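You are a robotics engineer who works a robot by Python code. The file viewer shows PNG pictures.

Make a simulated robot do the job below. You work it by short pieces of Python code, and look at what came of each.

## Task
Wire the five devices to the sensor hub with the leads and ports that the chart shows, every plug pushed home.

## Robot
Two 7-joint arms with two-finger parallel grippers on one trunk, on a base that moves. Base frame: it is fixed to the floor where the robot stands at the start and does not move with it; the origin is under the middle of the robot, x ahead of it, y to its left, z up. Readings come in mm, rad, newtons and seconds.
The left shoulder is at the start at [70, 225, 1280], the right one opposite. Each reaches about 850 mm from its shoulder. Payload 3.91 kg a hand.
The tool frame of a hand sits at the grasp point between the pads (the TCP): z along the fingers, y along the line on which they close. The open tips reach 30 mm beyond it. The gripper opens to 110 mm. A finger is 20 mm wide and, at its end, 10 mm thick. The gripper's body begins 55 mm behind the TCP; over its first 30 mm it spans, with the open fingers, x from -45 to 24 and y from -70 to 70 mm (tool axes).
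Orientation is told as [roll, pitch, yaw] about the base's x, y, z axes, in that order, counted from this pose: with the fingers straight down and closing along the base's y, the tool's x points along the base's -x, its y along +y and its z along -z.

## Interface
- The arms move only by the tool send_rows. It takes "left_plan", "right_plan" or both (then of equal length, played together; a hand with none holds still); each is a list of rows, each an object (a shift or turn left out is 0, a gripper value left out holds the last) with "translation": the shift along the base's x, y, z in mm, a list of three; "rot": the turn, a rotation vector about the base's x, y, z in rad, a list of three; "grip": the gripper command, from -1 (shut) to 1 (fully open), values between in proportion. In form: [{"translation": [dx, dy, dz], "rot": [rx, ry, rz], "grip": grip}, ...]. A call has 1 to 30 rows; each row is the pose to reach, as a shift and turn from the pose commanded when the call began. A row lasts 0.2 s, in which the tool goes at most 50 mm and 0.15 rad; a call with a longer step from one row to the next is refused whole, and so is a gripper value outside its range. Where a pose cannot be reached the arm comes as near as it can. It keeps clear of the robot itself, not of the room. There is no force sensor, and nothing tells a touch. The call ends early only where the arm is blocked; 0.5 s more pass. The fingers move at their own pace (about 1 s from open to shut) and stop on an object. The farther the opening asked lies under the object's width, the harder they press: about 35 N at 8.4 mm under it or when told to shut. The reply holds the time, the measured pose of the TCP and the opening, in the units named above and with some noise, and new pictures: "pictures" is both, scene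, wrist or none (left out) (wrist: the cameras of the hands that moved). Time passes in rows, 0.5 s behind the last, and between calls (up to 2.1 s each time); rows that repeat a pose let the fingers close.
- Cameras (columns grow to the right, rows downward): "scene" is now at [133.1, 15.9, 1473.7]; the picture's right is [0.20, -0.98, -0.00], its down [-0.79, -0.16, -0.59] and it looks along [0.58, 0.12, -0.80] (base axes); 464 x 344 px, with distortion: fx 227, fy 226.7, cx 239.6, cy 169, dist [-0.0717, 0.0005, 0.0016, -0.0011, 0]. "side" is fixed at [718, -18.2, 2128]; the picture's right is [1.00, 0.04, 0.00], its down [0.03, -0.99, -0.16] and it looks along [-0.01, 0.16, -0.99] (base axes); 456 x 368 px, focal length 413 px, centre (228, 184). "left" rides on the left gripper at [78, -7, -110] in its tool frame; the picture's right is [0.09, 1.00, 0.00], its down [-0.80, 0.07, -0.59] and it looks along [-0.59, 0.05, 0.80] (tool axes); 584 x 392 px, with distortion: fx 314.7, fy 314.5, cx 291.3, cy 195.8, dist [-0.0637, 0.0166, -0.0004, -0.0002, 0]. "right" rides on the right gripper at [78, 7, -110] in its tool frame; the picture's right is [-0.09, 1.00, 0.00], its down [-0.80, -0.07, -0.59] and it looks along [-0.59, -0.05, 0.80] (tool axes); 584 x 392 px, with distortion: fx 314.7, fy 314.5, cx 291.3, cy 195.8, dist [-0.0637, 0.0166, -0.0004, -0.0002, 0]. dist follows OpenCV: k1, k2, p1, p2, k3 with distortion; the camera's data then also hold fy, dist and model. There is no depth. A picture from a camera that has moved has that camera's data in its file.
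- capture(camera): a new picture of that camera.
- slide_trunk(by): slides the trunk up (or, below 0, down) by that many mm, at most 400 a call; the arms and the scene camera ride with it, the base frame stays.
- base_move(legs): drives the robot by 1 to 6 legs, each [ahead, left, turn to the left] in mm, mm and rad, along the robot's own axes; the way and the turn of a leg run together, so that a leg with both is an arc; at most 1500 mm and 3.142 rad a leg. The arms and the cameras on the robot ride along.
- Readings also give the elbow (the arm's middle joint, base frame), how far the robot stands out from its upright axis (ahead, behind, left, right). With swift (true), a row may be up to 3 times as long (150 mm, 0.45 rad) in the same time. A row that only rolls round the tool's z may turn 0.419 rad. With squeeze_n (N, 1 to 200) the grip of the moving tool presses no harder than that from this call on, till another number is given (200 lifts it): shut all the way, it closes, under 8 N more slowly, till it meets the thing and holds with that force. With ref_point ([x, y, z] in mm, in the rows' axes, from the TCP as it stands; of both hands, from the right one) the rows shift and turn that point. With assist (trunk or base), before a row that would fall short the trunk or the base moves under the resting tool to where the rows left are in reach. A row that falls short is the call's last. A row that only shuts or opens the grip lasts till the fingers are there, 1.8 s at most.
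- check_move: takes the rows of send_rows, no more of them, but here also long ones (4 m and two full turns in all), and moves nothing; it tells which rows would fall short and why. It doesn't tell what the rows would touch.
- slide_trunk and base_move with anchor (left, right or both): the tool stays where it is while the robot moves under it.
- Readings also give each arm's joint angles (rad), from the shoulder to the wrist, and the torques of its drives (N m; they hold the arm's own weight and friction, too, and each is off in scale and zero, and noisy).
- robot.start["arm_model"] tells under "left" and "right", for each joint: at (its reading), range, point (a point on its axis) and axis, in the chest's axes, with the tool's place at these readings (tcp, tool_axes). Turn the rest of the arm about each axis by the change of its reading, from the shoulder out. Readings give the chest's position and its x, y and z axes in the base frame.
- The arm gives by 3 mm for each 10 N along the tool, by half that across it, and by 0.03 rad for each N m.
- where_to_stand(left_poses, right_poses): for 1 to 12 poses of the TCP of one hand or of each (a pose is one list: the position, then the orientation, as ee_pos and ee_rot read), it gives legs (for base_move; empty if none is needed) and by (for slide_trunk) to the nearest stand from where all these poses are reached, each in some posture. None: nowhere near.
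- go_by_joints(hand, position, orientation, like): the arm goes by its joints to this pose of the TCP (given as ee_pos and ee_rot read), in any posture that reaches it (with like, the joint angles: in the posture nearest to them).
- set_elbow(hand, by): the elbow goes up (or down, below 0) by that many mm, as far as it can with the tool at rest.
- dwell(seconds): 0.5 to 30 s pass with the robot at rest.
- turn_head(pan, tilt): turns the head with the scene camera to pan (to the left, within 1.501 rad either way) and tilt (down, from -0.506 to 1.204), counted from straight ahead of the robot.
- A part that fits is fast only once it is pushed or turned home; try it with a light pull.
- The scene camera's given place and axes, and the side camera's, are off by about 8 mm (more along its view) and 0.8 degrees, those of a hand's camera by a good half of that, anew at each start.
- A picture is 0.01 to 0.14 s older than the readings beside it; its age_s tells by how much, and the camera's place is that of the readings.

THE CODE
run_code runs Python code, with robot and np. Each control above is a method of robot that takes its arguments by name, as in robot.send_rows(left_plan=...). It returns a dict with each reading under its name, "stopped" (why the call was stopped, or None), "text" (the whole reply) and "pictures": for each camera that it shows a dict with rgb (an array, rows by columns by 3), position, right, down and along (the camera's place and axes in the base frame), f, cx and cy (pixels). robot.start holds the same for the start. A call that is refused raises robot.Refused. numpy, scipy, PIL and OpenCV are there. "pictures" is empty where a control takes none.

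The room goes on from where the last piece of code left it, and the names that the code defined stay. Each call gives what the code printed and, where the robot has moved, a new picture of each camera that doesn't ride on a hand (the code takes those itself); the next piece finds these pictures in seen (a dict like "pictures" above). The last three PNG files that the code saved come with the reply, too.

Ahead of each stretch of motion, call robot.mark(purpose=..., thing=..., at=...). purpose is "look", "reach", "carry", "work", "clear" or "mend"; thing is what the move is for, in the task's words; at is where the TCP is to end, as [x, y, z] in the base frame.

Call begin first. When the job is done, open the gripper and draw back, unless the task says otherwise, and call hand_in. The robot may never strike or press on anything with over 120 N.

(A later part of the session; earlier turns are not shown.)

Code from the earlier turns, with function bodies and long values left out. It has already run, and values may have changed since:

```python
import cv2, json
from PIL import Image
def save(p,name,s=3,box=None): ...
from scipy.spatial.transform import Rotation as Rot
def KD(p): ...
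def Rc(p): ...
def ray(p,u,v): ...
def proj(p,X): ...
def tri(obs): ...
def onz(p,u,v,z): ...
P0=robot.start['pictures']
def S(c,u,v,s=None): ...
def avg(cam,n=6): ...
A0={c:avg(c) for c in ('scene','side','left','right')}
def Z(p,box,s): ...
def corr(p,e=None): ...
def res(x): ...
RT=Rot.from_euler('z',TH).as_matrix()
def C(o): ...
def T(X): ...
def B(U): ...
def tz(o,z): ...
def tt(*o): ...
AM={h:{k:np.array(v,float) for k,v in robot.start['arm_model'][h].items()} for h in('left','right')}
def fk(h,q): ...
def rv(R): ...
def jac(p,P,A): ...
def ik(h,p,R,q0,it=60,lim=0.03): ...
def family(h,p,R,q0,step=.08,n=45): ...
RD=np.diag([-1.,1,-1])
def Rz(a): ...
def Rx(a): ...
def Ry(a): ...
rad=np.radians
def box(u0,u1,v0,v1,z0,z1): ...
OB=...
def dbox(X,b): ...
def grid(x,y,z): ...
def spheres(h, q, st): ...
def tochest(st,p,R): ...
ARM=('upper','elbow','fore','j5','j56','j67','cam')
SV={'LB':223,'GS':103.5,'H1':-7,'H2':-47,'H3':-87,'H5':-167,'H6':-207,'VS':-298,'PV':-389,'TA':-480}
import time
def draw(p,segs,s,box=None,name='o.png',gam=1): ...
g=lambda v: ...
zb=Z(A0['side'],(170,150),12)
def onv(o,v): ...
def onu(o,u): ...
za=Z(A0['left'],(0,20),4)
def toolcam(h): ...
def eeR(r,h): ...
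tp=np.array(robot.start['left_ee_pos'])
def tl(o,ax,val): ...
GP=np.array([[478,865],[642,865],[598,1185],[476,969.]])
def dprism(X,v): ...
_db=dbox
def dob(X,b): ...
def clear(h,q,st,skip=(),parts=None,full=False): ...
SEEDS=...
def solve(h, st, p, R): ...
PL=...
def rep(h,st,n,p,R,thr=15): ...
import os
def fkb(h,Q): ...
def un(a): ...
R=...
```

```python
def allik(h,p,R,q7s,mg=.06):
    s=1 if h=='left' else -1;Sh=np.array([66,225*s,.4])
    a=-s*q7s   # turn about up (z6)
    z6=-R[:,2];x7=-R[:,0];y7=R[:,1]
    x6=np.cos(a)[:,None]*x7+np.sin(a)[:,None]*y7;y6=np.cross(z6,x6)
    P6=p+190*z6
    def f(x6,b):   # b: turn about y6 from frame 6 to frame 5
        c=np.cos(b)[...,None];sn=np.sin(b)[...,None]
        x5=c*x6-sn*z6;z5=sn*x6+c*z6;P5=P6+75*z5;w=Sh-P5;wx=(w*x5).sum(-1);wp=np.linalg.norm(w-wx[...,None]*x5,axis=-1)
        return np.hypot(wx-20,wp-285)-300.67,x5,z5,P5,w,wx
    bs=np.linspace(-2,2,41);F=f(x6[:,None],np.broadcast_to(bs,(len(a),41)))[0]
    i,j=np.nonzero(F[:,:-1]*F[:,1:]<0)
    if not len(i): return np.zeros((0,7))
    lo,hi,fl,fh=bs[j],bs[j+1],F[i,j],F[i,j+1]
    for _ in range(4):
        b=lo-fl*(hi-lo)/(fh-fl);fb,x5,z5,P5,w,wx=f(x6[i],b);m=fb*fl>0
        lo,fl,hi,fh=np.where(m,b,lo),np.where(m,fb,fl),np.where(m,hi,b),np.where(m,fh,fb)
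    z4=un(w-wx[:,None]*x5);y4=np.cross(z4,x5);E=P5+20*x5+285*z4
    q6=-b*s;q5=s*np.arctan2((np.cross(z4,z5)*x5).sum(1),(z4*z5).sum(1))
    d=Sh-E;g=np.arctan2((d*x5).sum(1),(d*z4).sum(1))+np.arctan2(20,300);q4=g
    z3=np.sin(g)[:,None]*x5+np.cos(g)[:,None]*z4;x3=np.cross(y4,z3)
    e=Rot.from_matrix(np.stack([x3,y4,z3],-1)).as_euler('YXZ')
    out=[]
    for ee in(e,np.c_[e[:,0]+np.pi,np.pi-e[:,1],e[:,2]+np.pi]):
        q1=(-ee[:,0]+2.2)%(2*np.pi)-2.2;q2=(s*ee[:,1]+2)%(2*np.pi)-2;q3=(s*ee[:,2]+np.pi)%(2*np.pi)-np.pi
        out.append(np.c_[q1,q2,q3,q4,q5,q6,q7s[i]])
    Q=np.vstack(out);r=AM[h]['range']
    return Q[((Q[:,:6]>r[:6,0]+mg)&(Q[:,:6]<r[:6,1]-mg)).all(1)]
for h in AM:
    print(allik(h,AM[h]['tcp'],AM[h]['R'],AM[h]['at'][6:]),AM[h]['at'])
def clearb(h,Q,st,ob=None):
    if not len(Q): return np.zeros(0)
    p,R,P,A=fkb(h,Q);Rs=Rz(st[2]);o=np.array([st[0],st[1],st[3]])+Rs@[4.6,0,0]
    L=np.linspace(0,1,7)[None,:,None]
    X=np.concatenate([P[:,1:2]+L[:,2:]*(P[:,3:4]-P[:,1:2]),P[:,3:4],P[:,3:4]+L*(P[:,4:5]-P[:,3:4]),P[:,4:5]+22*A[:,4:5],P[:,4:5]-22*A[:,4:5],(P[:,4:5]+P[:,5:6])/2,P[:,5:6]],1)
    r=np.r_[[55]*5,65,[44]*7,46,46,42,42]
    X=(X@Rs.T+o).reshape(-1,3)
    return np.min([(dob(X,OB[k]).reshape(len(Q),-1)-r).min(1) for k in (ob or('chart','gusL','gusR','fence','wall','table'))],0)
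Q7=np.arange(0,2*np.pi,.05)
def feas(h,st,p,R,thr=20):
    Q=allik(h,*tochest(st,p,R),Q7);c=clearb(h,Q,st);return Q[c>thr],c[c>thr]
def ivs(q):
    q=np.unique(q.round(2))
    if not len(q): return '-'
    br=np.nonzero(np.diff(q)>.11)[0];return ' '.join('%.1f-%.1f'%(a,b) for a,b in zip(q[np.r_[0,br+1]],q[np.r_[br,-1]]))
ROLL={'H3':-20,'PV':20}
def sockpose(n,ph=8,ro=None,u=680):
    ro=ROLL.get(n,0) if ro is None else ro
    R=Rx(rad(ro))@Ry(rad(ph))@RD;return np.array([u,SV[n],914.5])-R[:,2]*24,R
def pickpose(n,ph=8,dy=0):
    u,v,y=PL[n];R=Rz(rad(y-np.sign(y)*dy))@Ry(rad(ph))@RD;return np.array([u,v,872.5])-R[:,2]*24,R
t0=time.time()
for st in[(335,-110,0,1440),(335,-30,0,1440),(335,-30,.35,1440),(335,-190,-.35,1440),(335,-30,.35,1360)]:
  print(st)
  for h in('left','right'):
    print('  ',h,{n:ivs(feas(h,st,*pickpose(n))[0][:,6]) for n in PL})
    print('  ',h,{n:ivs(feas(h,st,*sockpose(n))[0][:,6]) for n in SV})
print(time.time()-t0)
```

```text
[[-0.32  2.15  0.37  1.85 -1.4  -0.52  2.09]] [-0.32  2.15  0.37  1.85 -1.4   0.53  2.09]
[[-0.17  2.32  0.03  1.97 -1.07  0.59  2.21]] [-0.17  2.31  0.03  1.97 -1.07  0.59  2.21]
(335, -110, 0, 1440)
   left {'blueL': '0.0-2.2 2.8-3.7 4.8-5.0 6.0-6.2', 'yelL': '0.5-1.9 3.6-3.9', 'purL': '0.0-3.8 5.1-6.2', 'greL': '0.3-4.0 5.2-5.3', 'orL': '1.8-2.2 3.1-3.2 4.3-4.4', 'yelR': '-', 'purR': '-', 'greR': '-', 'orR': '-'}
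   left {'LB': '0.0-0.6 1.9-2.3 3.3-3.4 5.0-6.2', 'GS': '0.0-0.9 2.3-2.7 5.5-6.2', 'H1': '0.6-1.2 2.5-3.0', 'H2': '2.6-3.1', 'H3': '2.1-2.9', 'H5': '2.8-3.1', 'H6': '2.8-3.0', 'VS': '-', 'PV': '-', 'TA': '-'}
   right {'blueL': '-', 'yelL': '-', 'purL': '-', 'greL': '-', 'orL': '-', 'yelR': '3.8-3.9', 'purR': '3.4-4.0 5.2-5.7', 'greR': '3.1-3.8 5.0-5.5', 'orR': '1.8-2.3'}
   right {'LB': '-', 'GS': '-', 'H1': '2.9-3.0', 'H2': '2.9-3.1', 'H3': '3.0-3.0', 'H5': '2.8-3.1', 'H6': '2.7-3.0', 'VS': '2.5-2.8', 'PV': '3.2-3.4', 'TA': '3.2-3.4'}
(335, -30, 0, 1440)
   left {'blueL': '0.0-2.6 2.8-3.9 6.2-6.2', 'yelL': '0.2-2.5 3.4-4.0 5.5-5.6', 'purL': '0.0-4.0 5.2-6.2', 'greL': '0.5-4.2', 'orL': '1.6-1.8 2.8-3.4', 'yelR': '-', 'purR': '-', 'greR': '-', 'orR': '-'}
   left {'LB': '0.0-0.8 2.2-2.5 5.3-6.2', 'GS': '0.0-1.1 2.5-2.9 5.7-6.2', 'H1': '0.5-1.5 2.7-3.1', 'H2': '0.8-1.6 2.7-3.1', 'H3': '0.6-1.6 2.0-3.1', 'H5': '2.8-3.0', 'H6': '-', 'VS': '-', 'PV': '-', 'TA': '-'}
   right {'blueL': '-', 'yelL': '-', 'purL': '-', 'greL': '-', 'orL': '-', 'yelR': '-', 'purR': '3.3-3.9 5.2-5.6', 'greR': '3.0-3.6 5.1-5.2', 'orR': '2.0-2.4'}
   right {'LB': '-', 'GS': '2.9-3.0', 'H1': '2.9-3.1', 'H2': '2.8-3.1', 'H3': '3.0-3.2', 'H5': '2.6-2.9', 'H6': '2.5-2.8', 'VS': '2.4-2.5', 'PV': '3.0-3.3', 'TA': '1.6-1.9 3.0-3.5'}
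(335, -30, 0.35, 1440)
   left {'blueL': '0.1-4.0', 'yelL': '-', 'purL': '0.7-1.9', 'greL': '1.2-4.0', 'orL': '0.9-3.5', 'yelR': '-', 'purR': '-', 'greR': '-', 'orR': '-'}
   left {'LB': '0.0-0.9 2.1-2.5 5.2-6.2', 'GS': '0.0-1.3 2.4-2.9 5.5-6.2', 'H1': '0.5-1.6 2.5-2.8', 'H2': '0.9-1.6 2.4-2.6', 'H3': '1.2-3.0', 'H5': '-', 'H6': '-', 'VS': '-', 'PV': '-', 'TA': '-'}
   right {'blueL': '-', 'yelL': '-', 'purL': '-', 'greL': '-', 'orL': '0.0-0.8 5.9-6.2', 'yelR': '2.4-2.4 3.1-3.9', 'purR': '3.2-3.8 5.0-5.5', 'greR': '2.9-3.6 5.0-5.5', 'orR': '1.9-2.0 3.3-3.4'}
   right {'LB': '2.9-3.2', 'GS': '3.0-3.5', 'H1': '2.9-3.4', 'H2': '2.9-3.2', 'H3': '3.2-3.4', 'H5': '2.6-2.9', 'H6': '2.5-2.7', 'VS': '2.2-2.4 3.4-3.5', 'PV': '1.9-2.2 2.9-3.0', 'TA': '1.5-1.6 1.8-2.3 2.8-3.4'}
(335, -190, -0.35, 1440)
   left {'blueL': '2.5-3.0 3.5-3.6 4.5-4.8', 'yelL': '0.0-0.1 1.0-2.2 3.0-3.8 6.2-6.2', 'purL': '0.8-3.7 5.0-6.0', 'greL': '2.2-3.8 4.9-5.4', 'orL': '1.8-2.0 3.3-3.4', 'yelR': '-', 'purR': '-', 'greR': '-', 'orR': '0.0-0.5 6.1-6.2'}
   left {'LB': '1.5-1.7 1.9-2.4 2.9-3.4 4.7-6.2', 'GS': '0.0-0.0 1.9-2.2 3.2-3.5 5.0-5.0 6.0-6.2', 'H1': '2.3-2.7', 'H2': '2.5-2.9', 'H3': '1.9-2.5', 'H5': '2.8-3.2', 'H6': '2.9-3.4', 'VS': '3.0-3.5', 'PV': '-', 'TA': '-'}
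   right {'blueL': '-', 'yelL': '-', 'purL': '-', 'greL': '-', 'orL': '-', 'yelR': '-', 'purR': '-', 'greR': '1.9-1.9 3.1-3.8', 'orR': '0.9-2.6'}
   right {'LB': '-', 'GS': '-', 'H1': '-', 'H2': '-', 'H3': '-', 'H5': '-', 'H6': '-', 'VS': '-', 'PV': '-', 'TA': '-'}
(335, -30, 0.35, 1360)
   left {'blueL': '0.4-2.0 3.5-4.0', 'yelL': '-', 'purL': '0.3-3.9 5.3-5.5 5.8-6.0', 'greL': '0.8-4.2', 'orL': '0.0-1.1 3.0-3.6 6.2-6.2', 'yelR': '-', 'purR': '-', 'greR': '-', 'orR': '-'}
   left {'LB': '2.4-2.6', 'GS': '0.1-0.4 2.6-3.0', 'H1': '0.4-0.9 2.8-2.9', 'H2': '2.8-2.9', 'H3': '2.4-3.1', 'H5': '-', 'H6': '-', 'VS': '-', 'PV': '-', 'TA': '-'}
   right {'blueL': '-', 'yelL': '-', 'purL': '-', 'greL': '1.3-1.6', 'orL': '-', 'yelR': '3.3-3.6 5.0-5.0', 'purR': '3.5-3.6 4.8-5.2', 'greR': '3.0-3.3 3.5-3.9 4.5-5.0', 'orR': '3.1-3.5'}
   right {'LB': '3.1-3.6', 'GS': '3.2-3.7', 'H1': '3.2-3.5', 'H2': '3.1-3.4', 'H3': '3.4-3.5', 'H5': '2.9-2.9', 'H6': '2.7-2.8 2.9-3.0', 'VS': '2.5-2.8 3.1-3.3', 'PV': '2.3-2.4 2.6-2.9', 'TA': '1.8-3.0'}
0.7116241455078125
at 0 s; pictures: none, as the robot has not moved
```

```python
_allik=allik
def allik(h,p,R,q7s,mg=.06):
    Q=_allik(h,p,R,q7s,mg)
    if h=='left': Q[:,5]*=-1
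    return Q
Q7=np.arange(0,2*np.pi,.02)
for h in AM:
    Q=allik(h,*tochest((335,-110,0,1440),*sockpose('H2')),Q7);p,R,_,_=fkb(h,Q);print(np.abs(p-tochest((335,-110,0,1440),*sockpose('H2'))[0]).max())
for st in[(335,-110,0,1440),(335,-30,0,1440),(335,-30,.35,1440),(335,-190,-.35,1440),(335,-30,.6,1440),(335,-190,-.6,1440),(335,-110,-.6,1440),(335,-130,.6,1440)]:
  print(st)
  for h in('left','right'):
    f=lambda D:{k:v for k,v in D.items() if v!='-'}
    print('  ',h,f({n:ivs(feas(h,st,*pickpose(n))[0][:,6]) for n in PL}))
    print('  ',h,f({n:ivs(feas(h,st,*sockpose(n))[0][:,6]) for n in SV}))
```

```text
1.5161786816574363
1.7472496948836351
(335, -110, 0, 1440)
   left {'blueL': '0.0-2.2 2.8-3.7 4.7-5.0 5.9-6.3', 'yelL': '0.5-2.0 3.6-3.9', 'purL': '0.0-3.8 5.1-6.3', 'greL': '0.3-4.0 5.2-5.4', 'orL': '1.8-2.3 3.1-3.2 4.3-4.4'}
   left {'LB': '0.0-0.6 1.9-2.3 3.3-3.4 5.1-6.3', 'GS': '0.0-0.9 2.3-2.7 5.4-6.3', 'H1': '0.5-1.3 2.5-3.0', 'H2': '2.6-3.1', 'H3': '2.1-2.9', 'H5': '2.7-3.1', 'H6': '2.8-3.1'}
   right {'yelR': '3.7-3.9', 'purR': '3.4-4.0 5.2-5.7', 'greR': '3.1-3.8 5.0-5.5', 'orR': '1.8-2.3'}
   right {'H1': '2.8-3.1', 'H2': '2.8-3.1', 'H3': '3.0-3.0', 'H5': '2.7-3.1', 'H6': '2.7-3.0', 'VS': '2.5-2.8', 'PV': '3.2-3.4', 'TA': '3.2-3.4'}
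(335, -30, 0, 1440)
   left {'blueL': '0.0-2.6 2.8-3.9 6.2-6.3', 'yelL': '0.3-2.5 3.4-4.0 5.5-5.6', 'purL': '0.0-3.9 5.2-6.3', 'greL': '0.4-4.2', 'orL': '1.6-1.8 2.7-3.4'}
   left {'LB': '0.0-0.8 2.2-2.6 5.3-6.3', 'GS': '0.0-1.2 2.5-2.9 5.6-6.3', 'H1': '0.4-1.5 2.7-3.2', 'H2': '0.8-1.7 2.7-3.1', 'H3': '0.6-1.6 2.0-3.1', 'H5': '2.8-3.0'}
   right {'purR': '3.3-3.9 5.1-5.6', 'greR': '3.0-3.6 5.1-5.2', 'orR': '2.0-2.4'}
   right {'GS': '2.8-3.0', 'H1': '2.8-3.1', 'H2': '2.8-3.1', 'H3': '3.0-3.3', 'H5': '2.6-2.9', 'H6': '2.5-2.8', 'VS': '2.4-2.5', 'PV': '3.1-3.3', 'TA': '1.5-2.0 3.0-3.5'}
(335, -30, 0.35, 1440)
   left {'blueL': '0.0-4.0', 'purL': '0.7-1.9', 'greL': '1.2-4.1', 'orL': '0.9-3.6'}
   left {'LB': '0.0-1.0 2.1-2.6 5.2-6.3', 'GS': '0.0-1.3 2.3-2.9 5.5-6.3', 'H1': '0.4-1.7 2.4-2.8', 'H2': '0.9-1.6 2.4-2.6', 'H3': '1.2-3.0'}
   right {'orL': '0.0-0.8 5.9-6.3', 'yelR': '2.4-2.4 3.1-3.9', 'purR': '3.2-3.8 5.0-5.5', 'greR': '2.9-3.6 4.9-5.4', 'orR': '1.8-2.1 3.3-3.4'}
   right {'LB': '2.9-3.3', 'GS': '2.9-3.6', 'H1': '2.9-3.4', 'H2': '2.9-3.3', 'H3': '3.2-3.4', 'H5': '2.6-2.9', 'H6': '2.5-2.7', 'VS': '2.2-2.4 3.3-3.5', 'PV': '1.8-2.3 2.8-3.1', 'TA': '1.5-1.6 1.8-2.3 2.8-3.3'}
(335, -190, -0.35, 1440)
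   left {'blueL': '2.5-3.1 3.5-3.6 4.5-4.8', 'yelL': '0.0-0.2 1.0-2.2 3.0-3.8 6.2-6.3', 'purL': '0.8-3.7 5.0-6.0', 'greL': '2.2-3.8 4.9-5.4', 'orL': '1.8-2.0 3.3-3.4', 'orR': '0.0-0.4 6.1-6.3'}
   left {'LB': '1.5-1.7 1.9-2.3 2.9-3.4 4.6-6.2', 'GS': '0.0-0.0 1.9-2.3 3.2-3.5 5.0-5.1 6.0-6.3', 'H1': '2.3-2.7', 'H2': '2.4-2.8', 'H3': '1.9-2.5 3.5-3.5', 'H5': '2.8-3.2', 'H6': '2.8-3.4', 'VS': '2.9-3.5'}
   right {'greR': '1.8-2.0 3.1-3.8', 'orR': '0.9-2.6'}
   right {}
(335, -30, 0.6, 1440)
   left {'blueL': '0.3-3.9', 'orL': '0.0-3.7 6.3-6.3'}
   left {'LB': '0.0-1.1 1.9-2.5 5.0-6.3', 'GS': '0.0-1.4 2.1-2.6 5.4-6.3'}
   right {'blueL': '1.5-2.1', 'greL': '0.9-1.7', 'orL': '5.5-5.9', 'yelR': '3.1-3.9', 'purR': '3.1-3.8 4.9-5.5', 'greR': '2.8-3.9 5.1-5.5', 'orR': '1.8-1.9 3.3-3.6'}
   right {'LB': '2.9-3.7', 'GS': '3.0-3.6', 'H1': '2.9-3.3', 'H2': '2.8-3.2', 'H3': '3.3-3.5', 'H5': '2.5-2.7 3.7-3.7', 'H6': '2.3-2.6 3.5-3.7', 'VS': '2.2-2.6 3.2-3.5', 'PV': '1.8-2.5 2.8-2.9', 'TA': '1.6-3.3'}
(335, -190, -0.6, 1440)
   left {'blueL': '2.3-2.7 2.8-2.8 3.7-3.8 4.6-4.7', 'yelL': '1.6-2.6 2.9-3.9', 'purL': '1.4-3.9 5.1-5.8', 'greL': '2.6-3.7 4.8-5.3', 'orL': '1.9-1.9 3.3-3.7', 'purR': '0.5-1.6', 'orR': '5.6-5.9'}
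   left {'LB': '1.3-3.3 4.4-4.7', 'GS': '1.7-1.8 2.1-2.6 3.1-3.4', 'H1': '2.1-2.5 3.5-3.7', 'H2': '2.3-2.7 3.7-3.7', 'H3': '1.8-2.4 3.3-3.4', 'H5': '2.7-3.2', 'H6': '2.9-3.3', 'VS': '3.0-3.6', 'PV': '3.2-3.4', 'TA': '2.9-3.4'}
   right {'orR': '0.0-2.8 6.2-6.3'}
   right {'TA': '0.8-1.1'}
(335, -110, -0.6, 1440)
   left {'blueL': '2.5-2.8 3.6-3.8 4.6-4.8', 'yelL': '0.9-3.9', 'purL': '1.0-3.8 4.9-5.8', 'greL': '2.3-2.4 2.8-3.9 4.9-5.4', 'orL': '3.1-3.5'}
   left {'LB': '1.6-1.7 2.0-2.5 2.9-3.4 4.7-5.6 6.0-6.2', 'GS': '2.0-2.3 2.4-2.6 3.4-3.6 5.1-5.6', 'H1': '2.4-2.9', 'H2': '2.6-3.1', 'H3': '1.9-2.7', 'H5': '2.9-3.4', 'H6': '3.0-3.5', 'VS': '3.0-3.7'}
   right {'orR': '0.0-2.1 2.5-2.9 5.8-6.3'}
   right {'TA': '1.6-1.8'}
(335, -130, 0.6, 1440)
   left {'blueL': '0.0-3.7', 'orL': '0.0-2.0 2.5-3.4 5.6-6.3'}
   left {'LB': '0.0-1.0 1.6-2.2 4.8-6.3', 'GS': '0.0-1.2 1.9-2.5 5.1-6.3', 'H1': '0.6-1.4 2.1-2.5', 'H3': '1.3-1.4 1.7-2.5'}
   right {'greL': '3.2-3.2', 'yelR': '3.1-3.2 3.6-3.9', 'purR': '3.3-3.9 5.0-5.5', 'greR': '3.1-3.7 4.8-5.3', 'orR': '3.3-3.5'}
   right {'GS': '3.0-3.7', 'H1': '3.0-3.6', 'H2': '3.0-3.5', 'H3': '3.4-3.6', 'H5': '2.8-3.1', 'H6': '2.7-3.0', 'VS': '2.4-2.6 3.6-3.7', 'PV': '1.5-1.6 2.1-2.4 2.9-3.0', 'TA': '1.5-1.6 2.1-2.5 2.9-3.3'}
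at 0 s; pictures: none, as the robot has not moved
```

```python
def eul(Rt): return Rot.from_matrix(RT@Rt@RD.T).as_euler('xyz')
def pose6(p,R): return [*map(float,B(p)),*map(float,eul(R))]
p,R=np.array([417,207,897.]),Rz(rad(-90))@RD
d=B(p)-robot.start['left_ee_pos'];w=rv(RT@R@RD.T)
r=robot.check_move(left_plan=[dict(translation=d.tolist(),rot=w.tolist())]);print(r)
r=robot.where_to_stand(left_poses=[pose6(np.array([690,-7,938.]),Rz(np.pi)@RD)],right_poses=[pose6(np.array([690,-298,938.]),Rz(np.pi)@RD)]);print(r)
print('panel corner',onv(S('side',1166,965),-634),onv(S('side',1020,900),-634), onv(S('scene',1020,95),-640),onv(S('scene',1040,0),-640))
print('wall/bench', tz(S('side',735,65),865),tz(S('side',700,0),865),tz(S('left',1000,463),865),tz(S('left',1168,425),865))
# lead lengths from the top view
im=A0['side']['rgb'];hsv=cv2.cvtColor(im,cv2.COLOR_RGB2HSV).astype(float)
def rect(p,z,u0=350,u1=1010,v0=-600,v1=380,s=1.3):
    U,V=np.meshgrid(np.arange(u1,u0,-1/s),np.arange(v1,v0,-1/s),indexing='ij')
    uv=proj(corr(p),B(np.c_[U.ravel(),V.ravel(),np.full(U.size,z)])).reshape(*U.shape,2).astype(np.float32)
    out=cv2.remap(p['rgb'],uv[...,0],uv[...,1],cv2.INTER_CUBIC)
    for u in range(int(np.ceil(u0/100))*100,u1,100): cv2.line(out,(0,int((u1-u)*s)),(12,int((u1-u)*s)),(255,0,255),1);cv2.putText(out,str(u),(14,int((u1-u)*s)+4),0,.4,(255,0,255))
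    for v in range(int(np.ceil(v0/100))*100,v1,100): cv2.line(out,(int((v1-v)*s),0),(int((v1-v)*s),12),(255,0,255),1);cv2.putText(out,str(v),(int((v1-v)*s)-12,24),0,.4,(255,0,255))
    return out
Image.fromarray(rect(A0['side'],869)).save('top.png')
```

```text
{'stopped': None, 'text': 'every row is in reach', 'every row is in reach': '', 'pictures': {}}
{'stopped': None, 'text': 'legs: [[225.0, 75.0, 0.0]]\nby: 0.0', 'legs': [[225.0, 75.0, 0.0]], 'by': 0.0, 'pictures': {}}
panel corner [ 960.2  -634.   1033.66] [ 959.03 -634.    571.85] [ 967.4  -640.   1097.88] [ 984.59 -640.   1209.44]
wall/bench [979.3  358.23 865.  ] [972.95 445.03 865.  ] [937.76 427.64 865.  ] [939.31 562.61 865.  ]
at 0 s; pictures: scene, side, top.png
```

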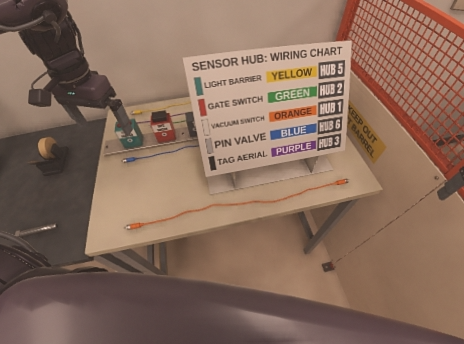

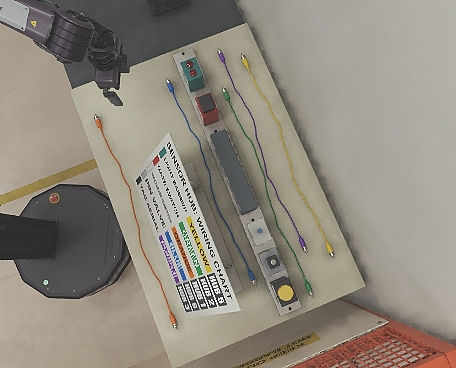

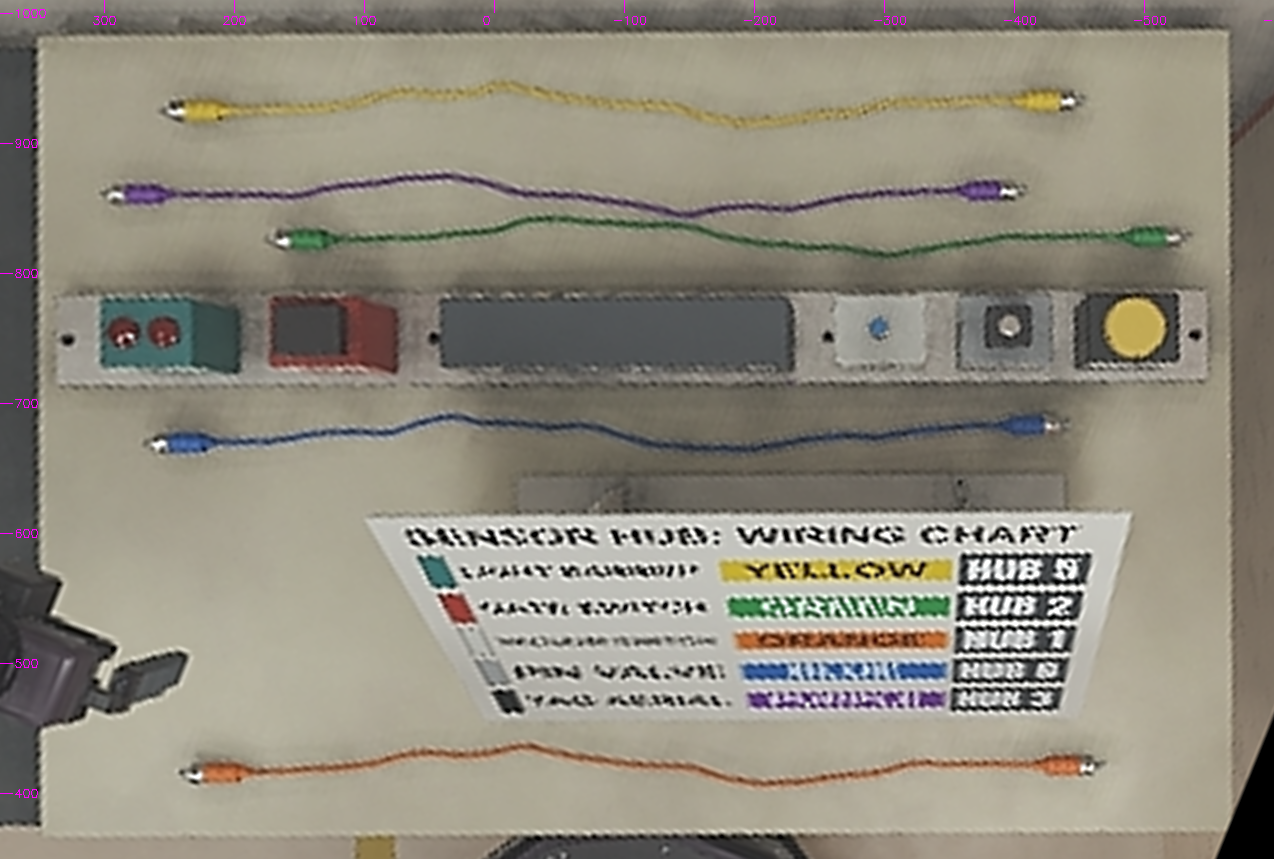

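```python
sc=Z(A0['scene'],(0,0),7)
pl=A0['left'];Rl=Rc(pl)@Rc(toolcam('left')).T;tl0=pl['position']-Rl@[78,-7,-110];print(tl0,Rl)
def tlc(o,ax,val):
    o_,d=ray(*C(o));o_=Rl.T@(o_-tl0);d=Rl.T@d;return o_+d*(val-o_[ax])/d[ax]
for a in[(203,632),(198,718),(280,746),(357,738),(357,650),(270,622),(222,600)]: print('cam',a,tlc(sc(*a),1,-7),tlc(sc(*a),1,-22))
def tool2uv(p,X): return proj(corr(p),tl0+np.array(X,float)@Rl.T)
def boxsegs(x,y,z):
    c=grid(x,y,z);return [np.array([a,b]) for i,a in enumerate(c) for b in c[i+1:] if (a!=b).sum()==1]
segs=[T(tl0+s@Rl.T) for s in boxsegs([-26,26],[-58,58],[-55,-110])+boxsegs([-45,-26],[-25,25],[-55,-85])+boxsegs([66,104],[-24,10],[-102,-138])+boxsegs([-10,10],[-65,-55],[30,-50])]
draw(A0['scene'],segs,7,(0,0,150,150),'a.png',.6);draw(A0['side'],segs,9,(50,0,150,120),'b.png',.7)
def clearb(h,Q,st,ob=None):
    if not len(Q): return np.zeros(0)
    p,R,P,A=fkb(h,Q);Rs=Rz(st[2]);o=np.array([st[0],st[1],st[3]])+Rs@[4.6,0,0]
    L=np.linspace(0,1,7)[None,:,None]
    X=np.concatenate([P[:,1:2]+L[:,2:]*(P[:,3:4]-P[:,1:2]),P[:,3:4],P[:,3:4]+L*(P[:,4:5]-P[:,3:4]),P[:,4:5]+22*A[:,4:5],P[:,4:5]-22*A[:,4:5],(P[:,4:5]+P[:,5:6])/2,P[:,5:6]],1)
    r=np.r_[[55]*5,78,np.linspace(55,44,7),46,46,42,42]
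    X=(X@Rs.T+o).reshape(-1,3)
    return np.min([(dob(X,OB[k]).reshape(len(Q),-1)-r).min(1) for k in (ob or('chart','gusL','gusR','fence','wall','table'))],0)
R4=Rz(np.pi)@RD
def sock4(n,ph=8,ro=0,u=684):
    R=Rx(rad(ro))@Ry(rad(ph))@R4;return np.array([u,SV[n],914.5])-R[:,2]*24,R
def pick4(n,ph=8,z=872.5):
    u,v,y=PL[n];R=Rz(rad(y))@Ry(rad(ph))@R4;return np.array([u,v,z])-R[:,2]*24,R
Q7=np.arange(-2.95,2.95,.02)
def groups(Q,c):
    from scipy.sparse.csgraph import connected_components
    if not len(Q): return []
    n,l=connected_components(np.abs(Q[:,None]-Q[None]).max(2)<.3)
    return [(Q[l==k],c[l==k]) for k in range(n)]
def show(h,st,n,pr,thr=10):
    G=groups(*feas(h,st,*pr,thr=thr))
    if not G: print('  ',h,n,'-')
    for Q,c in G:
        r=AM[h]['range'];mg=np.minimum(Q-r[:,0],r[:,1]-Q).min(1);i=np.argmax(np.minimum(c/100,mg))
        print('  ',h,n,'q7 %.1f..%.1f'%(Q[:,6].min(),Q[:,6].max()),Q[i],'c %.0f mg %.2f'%(c[i],mg[i]))
for st in[(335,-80,0,1440),(335,-80,0,1380)]:
  print(st)
  for h,a,b in(('left',['yelL','purL','greL','blueL'],['LB','GS','H1','H3','H6']),('right',['yelR','purR','greR'],['H2','H5','VS','PV','TA'])):
    for n in a: show(h,st,n,pick4(n))
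    for n in b: show(h,st,n,sock4(n))
```

```text
[ 427.6   400.36 1150.23] [[-1.  0. -0.]
 [ 0.  1.  0.]
 [ 0.  0. -1.]]
cam (203, 632) [  89.52   -7.   -146.16] [  98.12  -22.   -153.66]
cam (198, 718) [ 103.37   -7.   -133.13] [ 111.42  -22.   -141.15]
cam (280, 746) [  92.29   -7.   -115.76] [ 100.78  -22.   -124.47]
cam (357, 738) [  75.27   -7.   -104.11] [  84.44  -22.   -113.28]
cam (357, 650) [  60.91   -7.   -119.69] [  70.64  -22.   -128.24]
cam (270, 622) [  74.91   -7.   -138.1 ] [  84.09  -22.   -145.92]
cam (222, 600) [  81.12   -7.   -148.64] [  90.05  -22.   -156.04]
(335, -80, 0, 1440)
   left yelL q7 -2.8..-0.9 [ 0.7   0.    0.41  0.58  0.41 -1.26 -2.27] c 32 mg 0.40
   left yelL q7 0.4..0.8 [ 1.15  0.27 -2.25  0.36 -0.76  0.62  0.47] c 32 mg 0.32
   left purL q7 -3.0..0.7 [ 0.43  0.23  0.33  0.86 -0.84 -1.31 -1.15] c 97 mg 0.63
   left purL q7 2.0..2.9 [ 1.23 -0.01  2.17  0.77  1.02  0.06  2.23] c 79 mg 0.40
   left greL q7 -3.0..1.0 [ 1.17  0.62 -1.92  1.19 -0.84  0.01  0.59] c 115 mg 0.63
   left greL q7 2.1..2.2 [ 1.42 -0.31  2.46  1.21  0.75  0.08  2.11] c 108 mg 0.09
   left blueL q7 -3.0..-0.8 [-0.11 -0.12  0.69  1.61 -1.18 -1.48 -1.09] c 132 mg 0.28
   left blueL q7 -0.3..0.6 [ 0.94  1.16 -1.81  1.69 -0.71 -0.2   0.41] c 178 mg 0.75
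   left blueL q7 1.7..1.8 [ 1.38 -0.26  2.39  1.67  0.86 -0.29  1.73] c 106 mg 0.14
   left blueL q7 2.8..2.9 [ 0.04 -0.27  0.48  1.57  1.35 -1.44  2.89] c 75 mg 0.11
   left LB q7 -3.0..-2.4 [-0.09 -0.15  0.51  1.72 -0.91 -1.77 -2.75] c 120 mg 0.24
   left LB q7 -1.1..-0.7 [ 1.32  0.98 -2.09  1.71 -0.97 -0.14 -0.87] c 203 mg 0.47
   left LB q7 2.0..2.9 [-0.21  0.04  0.12  1.78  0.32 -1.72  2.71] c 151 mg 0.29
   left GS q7 -3.0..-2.1 [-0.22 -0.07  0.03  1.79 -0.47 -1.73 -2.71] c 101 mg 0.28
   left GS q7 -0.8..-0.3 [ 1.31  0.68 -2.08  1.73 -1.   -0.18 -0.55] c 102 mg 0.46
   left GS q7 2.4..2.9 [-0.15  0.14 -0.37  1.76  0.79 -1.75  2.73] c 59 mg 0.25
   left H1 q7 -2.9..-1.8 [-0.14 -0.04 -0.32  1.7  -0.29 -1.72 -2.53] c 29 mg 0.29
   left H1 q7 -0.5..-0.0 [ 1.3   0.34 -2.07  1.61 -1.03 -0.14 -0.31] c 42 mg 0.43
   left H3 q7 -0.5..0.1 [ 1.26  0.11 -2.02  1.44 -1.09 -0.11 -0.23] c 39 mg 0.38
   left H6 q7 -0.4..-0.1 [ 1.08 -0.25 -1.82  0.96 -1.25 -0.19 -0.35] c 16 mg 0.15
   right yelR -
   right purR q7 0.3..0.8 [ 1.25  0.59 -2.13  0.96 -0.74  0.28  0.53] c 45 mg 0.44
   right purR q7 2.0..2.5 [ 1.29 -0.12  2.26  0.89  0.94  0.1   2.21] c 55 mg 0.28
   right greR q7 -0.3..0.6 [ 1.19  0.79 -2.07  0.88 -0.75  0.36  0.27] c 48 mg 0.50
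   right greR q7 1.9..2.3 [1.2  0.15 2.17 0.74 1.06 0.05 2.11] c 30 mg 0.39
   right H2 q7 -0.3..0.2 [ 1.25  0.03 -2.02  1.37 -1.1  -0.09 -0.21] c 37 mg 0.37
   right H5 q7 -0.4..-0.1 [ 1.31  0.38 -2.08  1.63 -1.02 -0.14 -0.33] c 42 mg 0.45
   right VS q7 -0.7..-0.5 [ 1.4   0.73 -2.21  1.75 -0.92 -0.13 -0.59] c 31 mg 0.35
   right PV q7 -0.8..-0.7 [ 1.48  0.92 -2.33  1.72 -0.85 -0.07 -0.81] c 18 mg 0.23
   right PV q7 0.2..0.2 [ 1.58 -0.34  2.49  1.74  0.69  0.01  0.23] c 31 mg 0.06
   right TA q7 -0.0..0.4 [ 1.47 -0.16  2.31  1.61  0.84  0.01  0.13] c 42 mg 0.24
(335, -80, 0, 1380)
   left yelL q7 -3.0..0.8 [ 0.65 -0.03  0.31  0.83  0.68 -1.46 -2.47] c 32 mg 0.37
   left yelL q7 2.2..2.9 [ 1.35 -0.    2.28  0.64  1.04  0.29  2.33] c 29 mg 0.29
   left purL q7 -3.0..-0.6 [ 0.44  0.12  0.53  1.06 -1.01 -1.57 -1.09] c 97 mg 0.44
   left purL q7 -0.2..0.7 [ 1.33  0.78 -2.    1.09 -0.91  0.24  0.39] c 92 mg 0.56
   left purL q7 1.9..2.6 [ 1.43 -0.07  2.24  1.05  1.03  0.13  2.07] c 82 mg 0.33
   left purL q7 2.9..2.9 [ 0.69 -0.07  0.56  0.88  1.4  -1.3   2.93] c 76 mg 0.07
   left greL q7 -2.9..-0.5 [ 0.25 -0.09 -0.01  1.36  1.01 -1.64 -2.55] c 64 mg 0.32
   left greL q7 0.2..1.0 [ 1.33  0.71 -1.97  1.39 -0.9   0.03  0.69] c 115 mg 0.56
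   left blueL q7 -3.0..-1.7 [-0.22 -0.1   0.27  1.87  0.76 -1.71 -2.61] c 129 mg 0.29
   left blueL q7 0.2..0.6 [ 1.16  1.27 -1.9   1.87 -0.82 -0.19  0.49] c 178 mg 0.64
   left blueL q7 1.6..1.7 [ 1.57 -0.26  2.42  1.86  0.89 -0.22  1.61] c 105 mg 0.14
   left LB q7 -3.0..-2.9 [-0.05 -0.26  0.56  1.9  -0.8  -1.95 -2.93] c 71 mg 0.06
   left LB q7 -0.9..-0.7 [ 1.48  1.07 -2.1   1.87 -1.09 -0.11 -0.81] c 201 mg 0.37
   left LB q7 2.5..2.9 [-0.21  0.01  0.19  1.95  0.08 -1.89  2.87] c 140 mg 0.12
   left GS q7 -3.0..-2.6 [-0.23 -0.08 -0.02  1.96 -0.28 -1.89 -2.87] c 91 mg 0.12
   left GS q7 -0.6..-0.3 [ 1.52  0.71 -2.16  1.9  -1.04 -0.09 -0.43] c 97 mg 0.40
   left GS q7 2.8..2.9 [-0.14  0.23 -0.38  1.94  0.65 -1.92  2.91] c 71 mg 0.08
   left H1 q7 -3.0..-2.2 [-0.13 -0.   -0.43  1.87  0.01 -1.88 -2.73] c 23 mg 0.13
   left H1 q7 -0.3..0.1 [ 1.47  0.37 -2.08  1.78 -1.08 -0.06 -0.19] c 35 mg 0.39
   left H3 q7 -0.2..0.3 [ 1.41  0.14 -2.    1.61 -1.14 -0.04 -0.11] c 33 mg 0.32
   left H6 q7 -0.2..0.1 [ 1.29 -0.23 -1.88  1.18 -1.26 -0.03 -0.15] c 24 mg 0.18
   right yelR q7 0.5..0.7 [ 1.38  0.45 -2.37  0.66 -0.72  0.63  0.55] c 19 mg 0.20
   right yelR q7 2.2..2.2 [1.33 0.17 2.49 0.48 0.98 0.5  2.21] c 11 mg 0.08
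   right purR q7 0.4..0.8 [ 1.43  0.69 -2.17  1.18 -0.8   0.26  0.59] c 38 mg 0.39
   right purR q7 2.0..2.3 [ 1.49 -0.17  2.34  1.14  0.94  0.16  2.07] c 60 mg 0.23
   right greR q7 -0.1..0.5 [ 1.46  0.89 -2.29  1.13 -0.74  0.38  0.39] c 26 mg 0.27
   right greR q7 1.7..2.1 [1.42 0.09 2.23 1.03 1.06 0.13 1.93] c 32 mg 0.33
   right H2 q7 -0.1..0.3 [ 1.4   0.06 -1.99  1.54 -1.15 -0.02 -0.09] c 32 mg 0.32
   right H5 q7 -0.3..0.0 [ 1.45  0.43 -2.05  1.8  -1.1  -0.09 -0.23] c 37 mg 0.36
   right VS q7 -0.6..-0.4 [ 1.62  0.76 -2.3   1.92 -0.96 -0.06 -0.49] c 27 mg 0.27
   right PV q7 -0.7..-0.7 [ 1.76  0.95 -2.49  1.89 -0.9  -0.01 -0.73] c 11 mg 0.07
   right TA q7 -0.1..0.2 [ 1.67 -0.16  2.33  1.78  0.83  0.09  0.01] c 35 mg 0.24
   right TA q7 -0.7..-0.7 [-1.09  2.46 -0.03  1.82 -0.36  0.23 -0.69] c 26 mg 0.06
at 0 s; pictures: a.png, b.png
```

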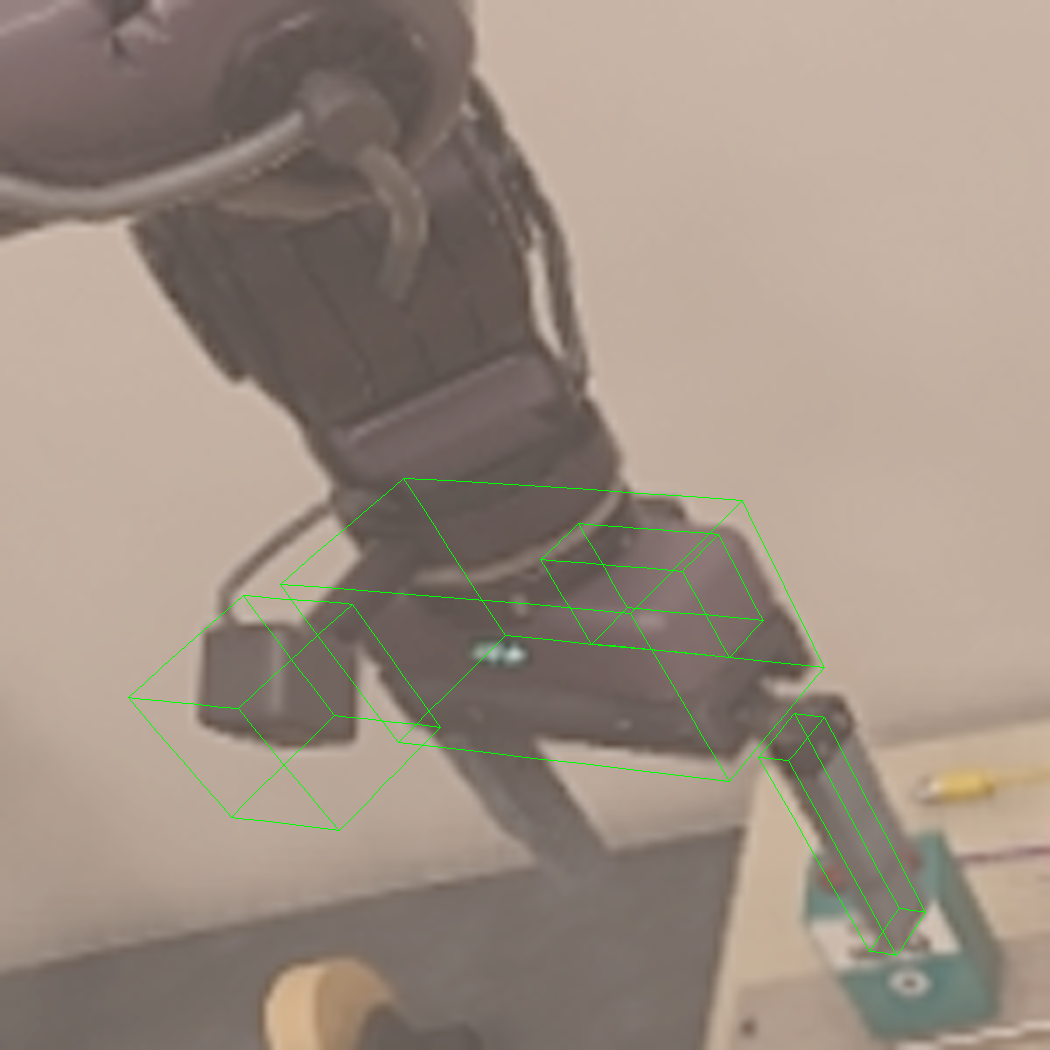

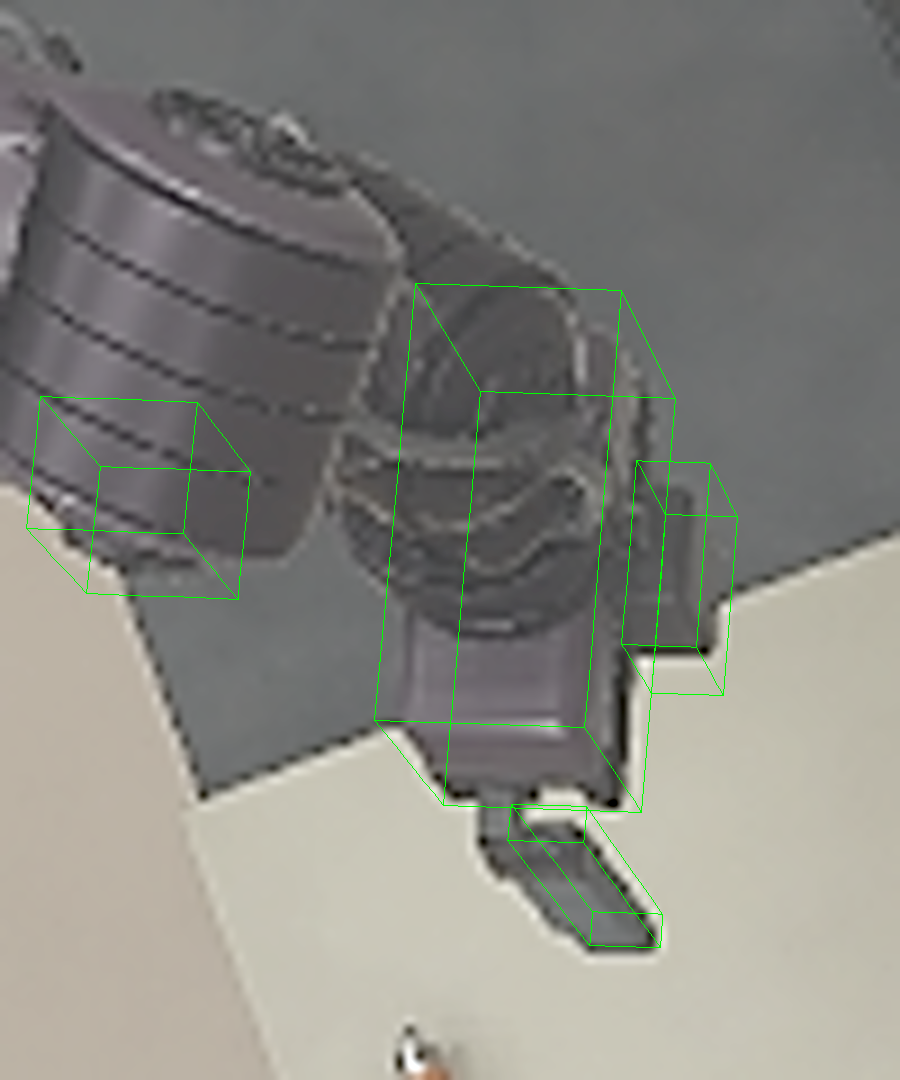

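```python
from scipy.spatial.transform import Slerp
SELF=[box(-130,150,-165,165,-200,100),box(-60,150,-95,95,100,310),box(-220,-35,-90,90,-1100,0)]
def selfb(h,Q):
    p,R,P,A=fkb(h,Q);L=np.linspace(0,1,5)[None,:,None]
    X=np.concatenate([P[:,3:4],P[:,3:4]+L*(P[:,4:5]-P[:,3:4]),P[:,5:6],(p-R[:,:,2]*85)[:,None]],1);r=np.r_[70,[48]*5,45,70]
    return np.min([(dbox(X.reshape(-1,3),b).reshape(len(Q),-1)-r).min(1) for b in SELF],0)
def interp(W,ds=25,da=.09):
    out=[W[0]]
    for (s0,p0,R0),(s1,p1,R1) in zip(W[:-1],W[1:]):
        s0=np.array(s0,float);s1=np.array(s1,float);w=rv(R1@R0.T)
        n=int(np.ceil(max(np.linalg.norm(p1-p0)/ds,np.linalg.norm(w)/da,np.abs(s1-s0)[[0,1,3]].max()/ds,1)))
        for t in np.arange(1,n+1)/n: out.append((s0+t*(s1-s0),p0+t*(p1-p0),Rot.from_rotvec(t*w).as_matrix()@R0))
    return out
def dp(h,W,q0=None,step=.3,verbose=3):
    path=interp(W);r=AM[h]['range'];Ls=[]
    for k,(st,p,R) in enumerate(path):
        Q=allik(h,*tochest(st,p,R),Q7,.03)
        if not len(Q): print('no ik at',k,p);return
        c=clearb(h,Q,st);s=selfb(h,Q);mg=np.minimum(Q-r[:,0],r[:,1]-Q).min(1)
        sc_=np.minimum(np.minimum(c,s+15)/100,mg);cost=np.exp(-np.clip(sc_,-.5,1)*12)
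        if k==0: tot=cost+(0 if q0 is None else 50*((Q-q0)**2).sum(1));bp=None
        else:
            D=np.abs(Q[:,None]-Ls[-1][0][None]);M=Ls[-1][1][None]+np.where(D.max(2)<step,(D**2).sum(2)*.5,1e9)
            bp=M.argmin(1);tot=M.min(1)+cost
            if tot.min()>1e8: print('broken at',k,p);path=path[:k];break
        Ls.append((Q,tot,bp,c,s,mg))
    i=Ls[-1][1].argmin();res=[]
    for Q,tot,bp,c,s,mg in Ls[::-1]:
        res.append((Q[i],c[i],s[i],mg[i]));i=bp[i] if bp is not None else i
    res=res[::-1]
    for k,((st,p,R),(q,c,s,mg)) in enumerate(zip(path,res)):
        if verbose and(k%verbose==0 or k==len(res)-1): print(k,np.round(p),q,'c%.0f s%.0f m%.2f'%(c,s,mg),'elb',fk(h,q)[2][3].round())
    print('min',np.min([x[1:] for x in res],0))
    return path,res
A=np.array
sF=(60,10,0,1440);sN=(335,-30,0,1440)
def Rd(yaw,ph=0,fw=0): return Ry(rad(-fw))@Rz(rad(yaw))@Ry(rad(ph))@RD
for h,y,pk,vv,sk in(('left',90,A([417,207,897.]),170,'H1'),('right',-90,A([403,-436,897.]),-370,'VS')):
    print(h)
    W=[(sF,pk,Rd(y,5)),(sF,pk+[0,0,80],Rd(y,5)),(sF,A([450,vv,1150.]),Rd(y/3,5,15)),(sF,A([490,vv,1340.]),Rd(0,0,35)),(sN,A([765,vv,1340.]),Rd(0,0,35)),
       (sN,A([770,vv*.8,1180.]),Rd(0,0,5)),(sN,A([720,(vv+SV[sk])/2,1040.]),Rd(0,5)),(sN,A([686,SV[sk],1000.]),Rd(0,5)),(sN,A([686,SV[sk],938.]),Rd(0,5))]
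    dp(h,W)
```

```text
left
no ik at 23 [ 485.    170.   1316.25]
right
broken at 19 [ 465.   -370.   1221.25]
0 [ 403. -436.  897.] [ 1.24 -0.01  2.18  1.41  1.01 -0.25 -1.45] c72 s140 m0.38 elb [ 346. -239. -108.]
3 [ 403. -436.  957.] [ 1.41 -0.02  2.17  1.6   1.06 -0.17 -1.59] c107 s152 m0.38 elb [ 361. -235.  -57.]
6 [ 411. -425. 1006.] [ 1.62 -0.05  2.22  1.78  0.99 -0.1  -1.87] c128 s155 m0.34 elb [ 367. -227.    3.]
9 [ 423. -408. 1049.] [ 1.8  -0.09  2.26  1.92  0.93 -0.05 -2.19] c147 s146 m0.30 elb [ 361. -213.   58.]
12 [ 434. -392. 1092.] [ 1.98 -0.13  2.29  2.04  0.88 -0.01 -2.49] c166 s129 m0.27 elb [ 345. -201.  109.]
15 [ 446. -376. 1136.] [ 2.15 -0.17  2.31  2.12  0.85  0.05 -2.77] c185 s112 m0.23 elb [ 322. -188.  153.]
18 [ 460. -370. 1198.] [ 2.19 -0.35  2.13  2.21  1.05  0.   -2.95] c208 s92 m0.05 elb [ 306. -139.  159.]
min [72.26 92.21  0.05]
at 0 s; pictures: none, as the robot has not moved
```

```python
sF=(70,10,0,1440);sN=(335,-30,0,1440)
WR=[(sF,A([403,-436,897.]),Rd(-90,5)),(sF,A([403,-420,990.]),Rd(-80,5)),(sF,A([430,-150,1030.]),Rd(-20,5)),(sF,A([470,80,1040.]),Rd(30,5)),(sN,A([730,70,1040.]),Rd(30,5)),
    (sN,A([730,-100,1040.]),Rd(10,5)),(sN,A([720,-250,1030.]),Rd(0,5)),(sN,A([686,-298,990.]),Rd(0,5)),(sN,A([686,-298,938.]),Rd(0,5))]
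dp('right',WR)
WL=[(sF,A([417,207,897.]),Rd(90,5)),(sF,A([417,220,990.]),Rd(80,5)),(sF,A([430,430,1030.]),Rd(60,5)),(sF,A([420,600,1040.]),Rd(50,5)),(sN,A([680,560,1040.]),Rd(50,5)),
    (sN,A([660,200,1040.]),Rd(20,5)),(sN,A([686,-7,990.]),Rd(0,5)),(sN,A([686,-7,938.]),Rd(0,5))]
dp('left',WL)
print('picks');show('right',sF,'orR',WR[0][1:]);show('left',sF,'orL',WL[0][1:])
ps=[robot.capture(camera='left') for _ in range(4)]
for q in ps: print(q['pictures']['left']['position'],q['pictures']['left']['along'].tolist(),q.get('left_ee_pos'))
print(ps[0].keys())
draw(A0['scene'],[],5,(60,190,380,320),'a.png',.6)
```

```text
0 [ 403. -436.  897.] [ 0.   -0.1   0.75  1.54  0.27 -1.54  0.55] c76 s39 m0.30 elb [  82. -209. -299.]
3 [ 403. -424.  967.] [-0.06 -0.09  0.69  1.78  0.18 -1.74  0.57] c109 s40 m0.27 elb [  64. -211. -300.]
6 [ 408. -375.  997.] [-0.13 -0.13  0.57  1.93  0.07 -1.82  0.57] c117 s34 m0.19 elb [  45. -198. -298.]
9 [ 414. -308. 1007.] [-0.22 -0.13  0.36  2.02  0.03 -1.84  0.55] c113 s29 m0.17 elb [  21. -194. -295.]
12 [ 421. -240. 1017.] [-0.26 -0.09  0.14  2.06 -0.01 -1.87  0.55] c109 s31 m0.14 elb [   9. -201. -294.]
15 [ 428. -172. 1027.] [-0.23 -0.03 -0.09  2.06 -0.01 -1.9   0.53] c107 s32 m0.10 elb [  17. -215. -296.]
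18 [ 438. -104. 1032.] [-0.14  0.01 -0.32  1.98  0.02 -1.93  0.47] c99 s28 m0.08 elb [  45. -222. -300.]
21 [ 450.  -35. 1035.] [-0.01 -0.04 -0.48  1.85 -0.01 -1.94  0.41] c90 s36 m0.07 elb [  81. -205. -299.]
24 [ 462.   34. 1038.] [ 0.12 -0.12 -0.62  1.68 -0.01 -1.93  0.29] c95 s22 m0.08 elb [ 119. -177. -292.]
27 [ 494.   79. 1040.] [ 0.21 -0.2  -0.7   1.53  0.01 -1.91  0.19] c92 s11 m0.10 elb [ 144. -152. -281.]
30 [ 565.   76. 1040.] [ 0.23 -0.21 -0.74  1.51  0.09 -1.9   0.15] c42 s9 m0.10 elb [ 149. -151. -279.]
33 [ 635.   74. 1040.] [ 0.31 -0.18 -0.88  1.46  0.46 -1.91 -0.09] c9 s6 m0.09 elb [ 167. -155. -274.]
36 [ 706.   71. 1040.] [ 0.29 -0.21 -0.85  1.45  0.36 -1.9  -0.01] c-43 s5 m0.10 elb [ 163. -148. -273.]
39 [ 730.   21. 1040.] [ 0.13 -0.25 -0.53  1.59 -0.38 -1.94  0.51] c-37 s13 m0.07 elb [ 121. -142. -283.]
42 [ 730.  -51. 1040.] [ 0.02 -0.22 -0.33  1.75 -0.52 -1.98  0.57] c-46 s20 m0.03 elb [  91. -152. -290.]
45 [ 729. -121. 1039.] [-0.03 -0.03 -0.35  1.89 -0.05 -1.96  0.25] c-44 s38 m0.05 elb [  78. -209. -300.]
48 [ 724. -186. 1034.] [-0.1  -0.01 -0.18  1.95 -0.04 -1.95  0.15] c-35 s39 m0.06 elb [  57. -219. -300.]
51 [ 720. -250. 1030.] [-0.1   0.19 -0.22  1.97  0.51 -1.96 -0.25] c-34 s63 m0.05 elb [  58. -278. -295.]
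54 [ 686. -298.  990.] [-0.14  0.37 -0.32  1.89  1.16 -1.93 -0.77] c-32 s91 m0.07 elb [  47. -327. -282.]
57 [ 686. -298.  938.] [-0.24  0.07 -0.04  1.81  0.61 -1.68 -0.55] c-30 s54 m0.33 elb [  15. -245. -295.]
min [-51.54   4.67   0.03]
0 [417. 207. 897.] [-0.32 -0.12  0.01  1.77  0.22 -1.45  1.31] c167 s22 m0.28 elb [  -9.  188. -288.]
3 [417. 217. 967.] [-0.34 -0.06 -0.02  1.98  0.23 -1.66  1.21] c220 s28 m0.34 elb [ -13.  206. -289.]
6 [420. 267. 999.] [-0.29 -0.11  0.17  2.04  0.1  -1.78  1.03] c244 s26 m0.23 elb [   1.  195. -292.]
9 [ 424.  337. 1012.] [-0.18 -0.13  0.4   2.    0.04 -1.85  0.75] c254 s31 m0.16 elb [  33.  194. -297.]
12 [ 429.  407. 1026.] [-0.04 -0.07  0.58  1.91  0.02 -1.91  0.49] c265 s41 m0.09 elb [  70.  214. -300.]
15 [ 427.  479. 1033.] [ 0.07  0.03  0.73  1.78 -0.   -1.93  0.27] c261 s57 m0.07 elb [ 102.  246. -297.]
18 [ 423.  551. 1037.] [ 0.16  0.17  0.83  1.6   0.01 -1.92  0.07] c256 s82 m0.09 elb [ 126.  290. -287.]
21 [ 444.  596. 1040.] [ 0.21  0.28  0.88  1.46  0.01 -1.89 -0.05] c250 s104 m0.11 elb [ 139.  322. -275.]
24 [ 515.  585. 1040.] [ 0.21  0.28  0.88  1.46  0.01 -1.89 -0.05] c228 s103 m0.11 elb [ 139.  321. -275.]
27 [ 585.  575. 1040.] [ 0.21  0.27  0.89  1.46  0.   -1.89 -0.05] c222 s103 m0.11 elb [ 138.  321. -275.]
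30 [ 656.  564. 1040.] [ 0.21  0.27  0.89  1.47  0.   -1.89 -0.05] c221 s103 m0.11 elb [ 138.  320. -276.]
33 [ 677.  512. 1040.] [ 0.14  0.16  0.85  1.63 -0.01 -1.93 -0.05] c208 s81 m0.08 elb [ 120.  288. -289.]
36 [ 673.  440. 1040.] [ 0.02  0.03  0.73  1.84  0.02 -1.96 -0.05] c188 s58 m0.05 elb [  87.  247. -299.]
39 [ 669.  368. 1040.] [-0.1  -0.07  0.58  2.    0.   -1.96  0.01] c177 s42 m0.04 elb [  52.  215. -300.]
42 [ 665.  296. 1040.] [-0.23 -0.11  0.38  2.11 -0.01 -1.95  0.11] c188 s32 m0.06 elb [  17.  200. -295.]
45 [ 661.  224. 1040.] [-0.33 -0.06  0.12  2.18  0.02 -1.93  0.23] c187 s31 m0.07 elb [ -10.  210. -290.]
48 [ 666.  154. 1029.] [-0.32  0.01 -0.12  2.14  0.02 -1.9   0.37] c136 s31 m0.11 elb [  -9.  226. -291.]
51 [ 674.   85. 1012.] [-0.24  0.04 -0.33  2.02 -0.01 -1.86  0.49] c81 s29 m0.14 elb [  14.  229. -296.]
54 [683.  16. 996.] [-0.13 -0.01 -0.48  1.86 -0.1  -1.83  0.61] c33 s38 m0.18 elb [  45.  214. -299.]
57 [686.  -7. 955.] [-0.1  -0.03 -0.5   1.71 -0.22 -1.71  0.71] c31 s38 m0.29 elb [  55.  207. -300.]
58 [686.  -7. 938.] [-0.09 -0.02 -0.5   1.66 -0.21 -1.67  0.71] c35 s39 m0.34 elb [  57.  209. -300.]
min [20.22 21.54  0.04]
picks
   right orR q7 -3.0..-2.8 [ 1.34  1.22 -2.35  1.52 -0.55  0.05 -2.83] c 62 mg 0.17
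   right orR q7 -1.7..-0.9 [ 1.23 -0.01  2.18  1.44  1.01 -0.27 -1.47] c 71 mg 0.39
   right orR q7 -0.6..2.2 [ 0.01  0.03  0.91  1.43 -1.03 -1.5   1.69] c 77 mg 0.43
   right orR q7 2.5..2.9 [-0.18  0.84  0.02  1.38 -1.24 -0.58  2.77] c 74 mg 0.23
   left orL q7 -3.0..-2.1 [ 1.08  0.83 -1.95  1.72 -0.79 -0.37 -2.37] c 180 mg 0.62
   left orL q7 0.3..2.9 [-0.23  0.04  0.12  1.69 -1.01 -1.39  2.47] c 162 mg 0.44
[ 349.7  393.3 1260.3] [0.5905, 0.0521, -0.8053] None
[ 349.7  393.3 1260.3] [0.5905, 0.0521, -0.8053] None
[ 349.7  393.3 1260.3] [0.5905, 0.0521, -0.8053] None
[ 349.7  393.3 1260.3] [0.5905, 0.0521, -0.8053] None
dict_keys(['stopped', 'text', 'taken', 'pictures'])
at 0 s; pictures: a.png
```

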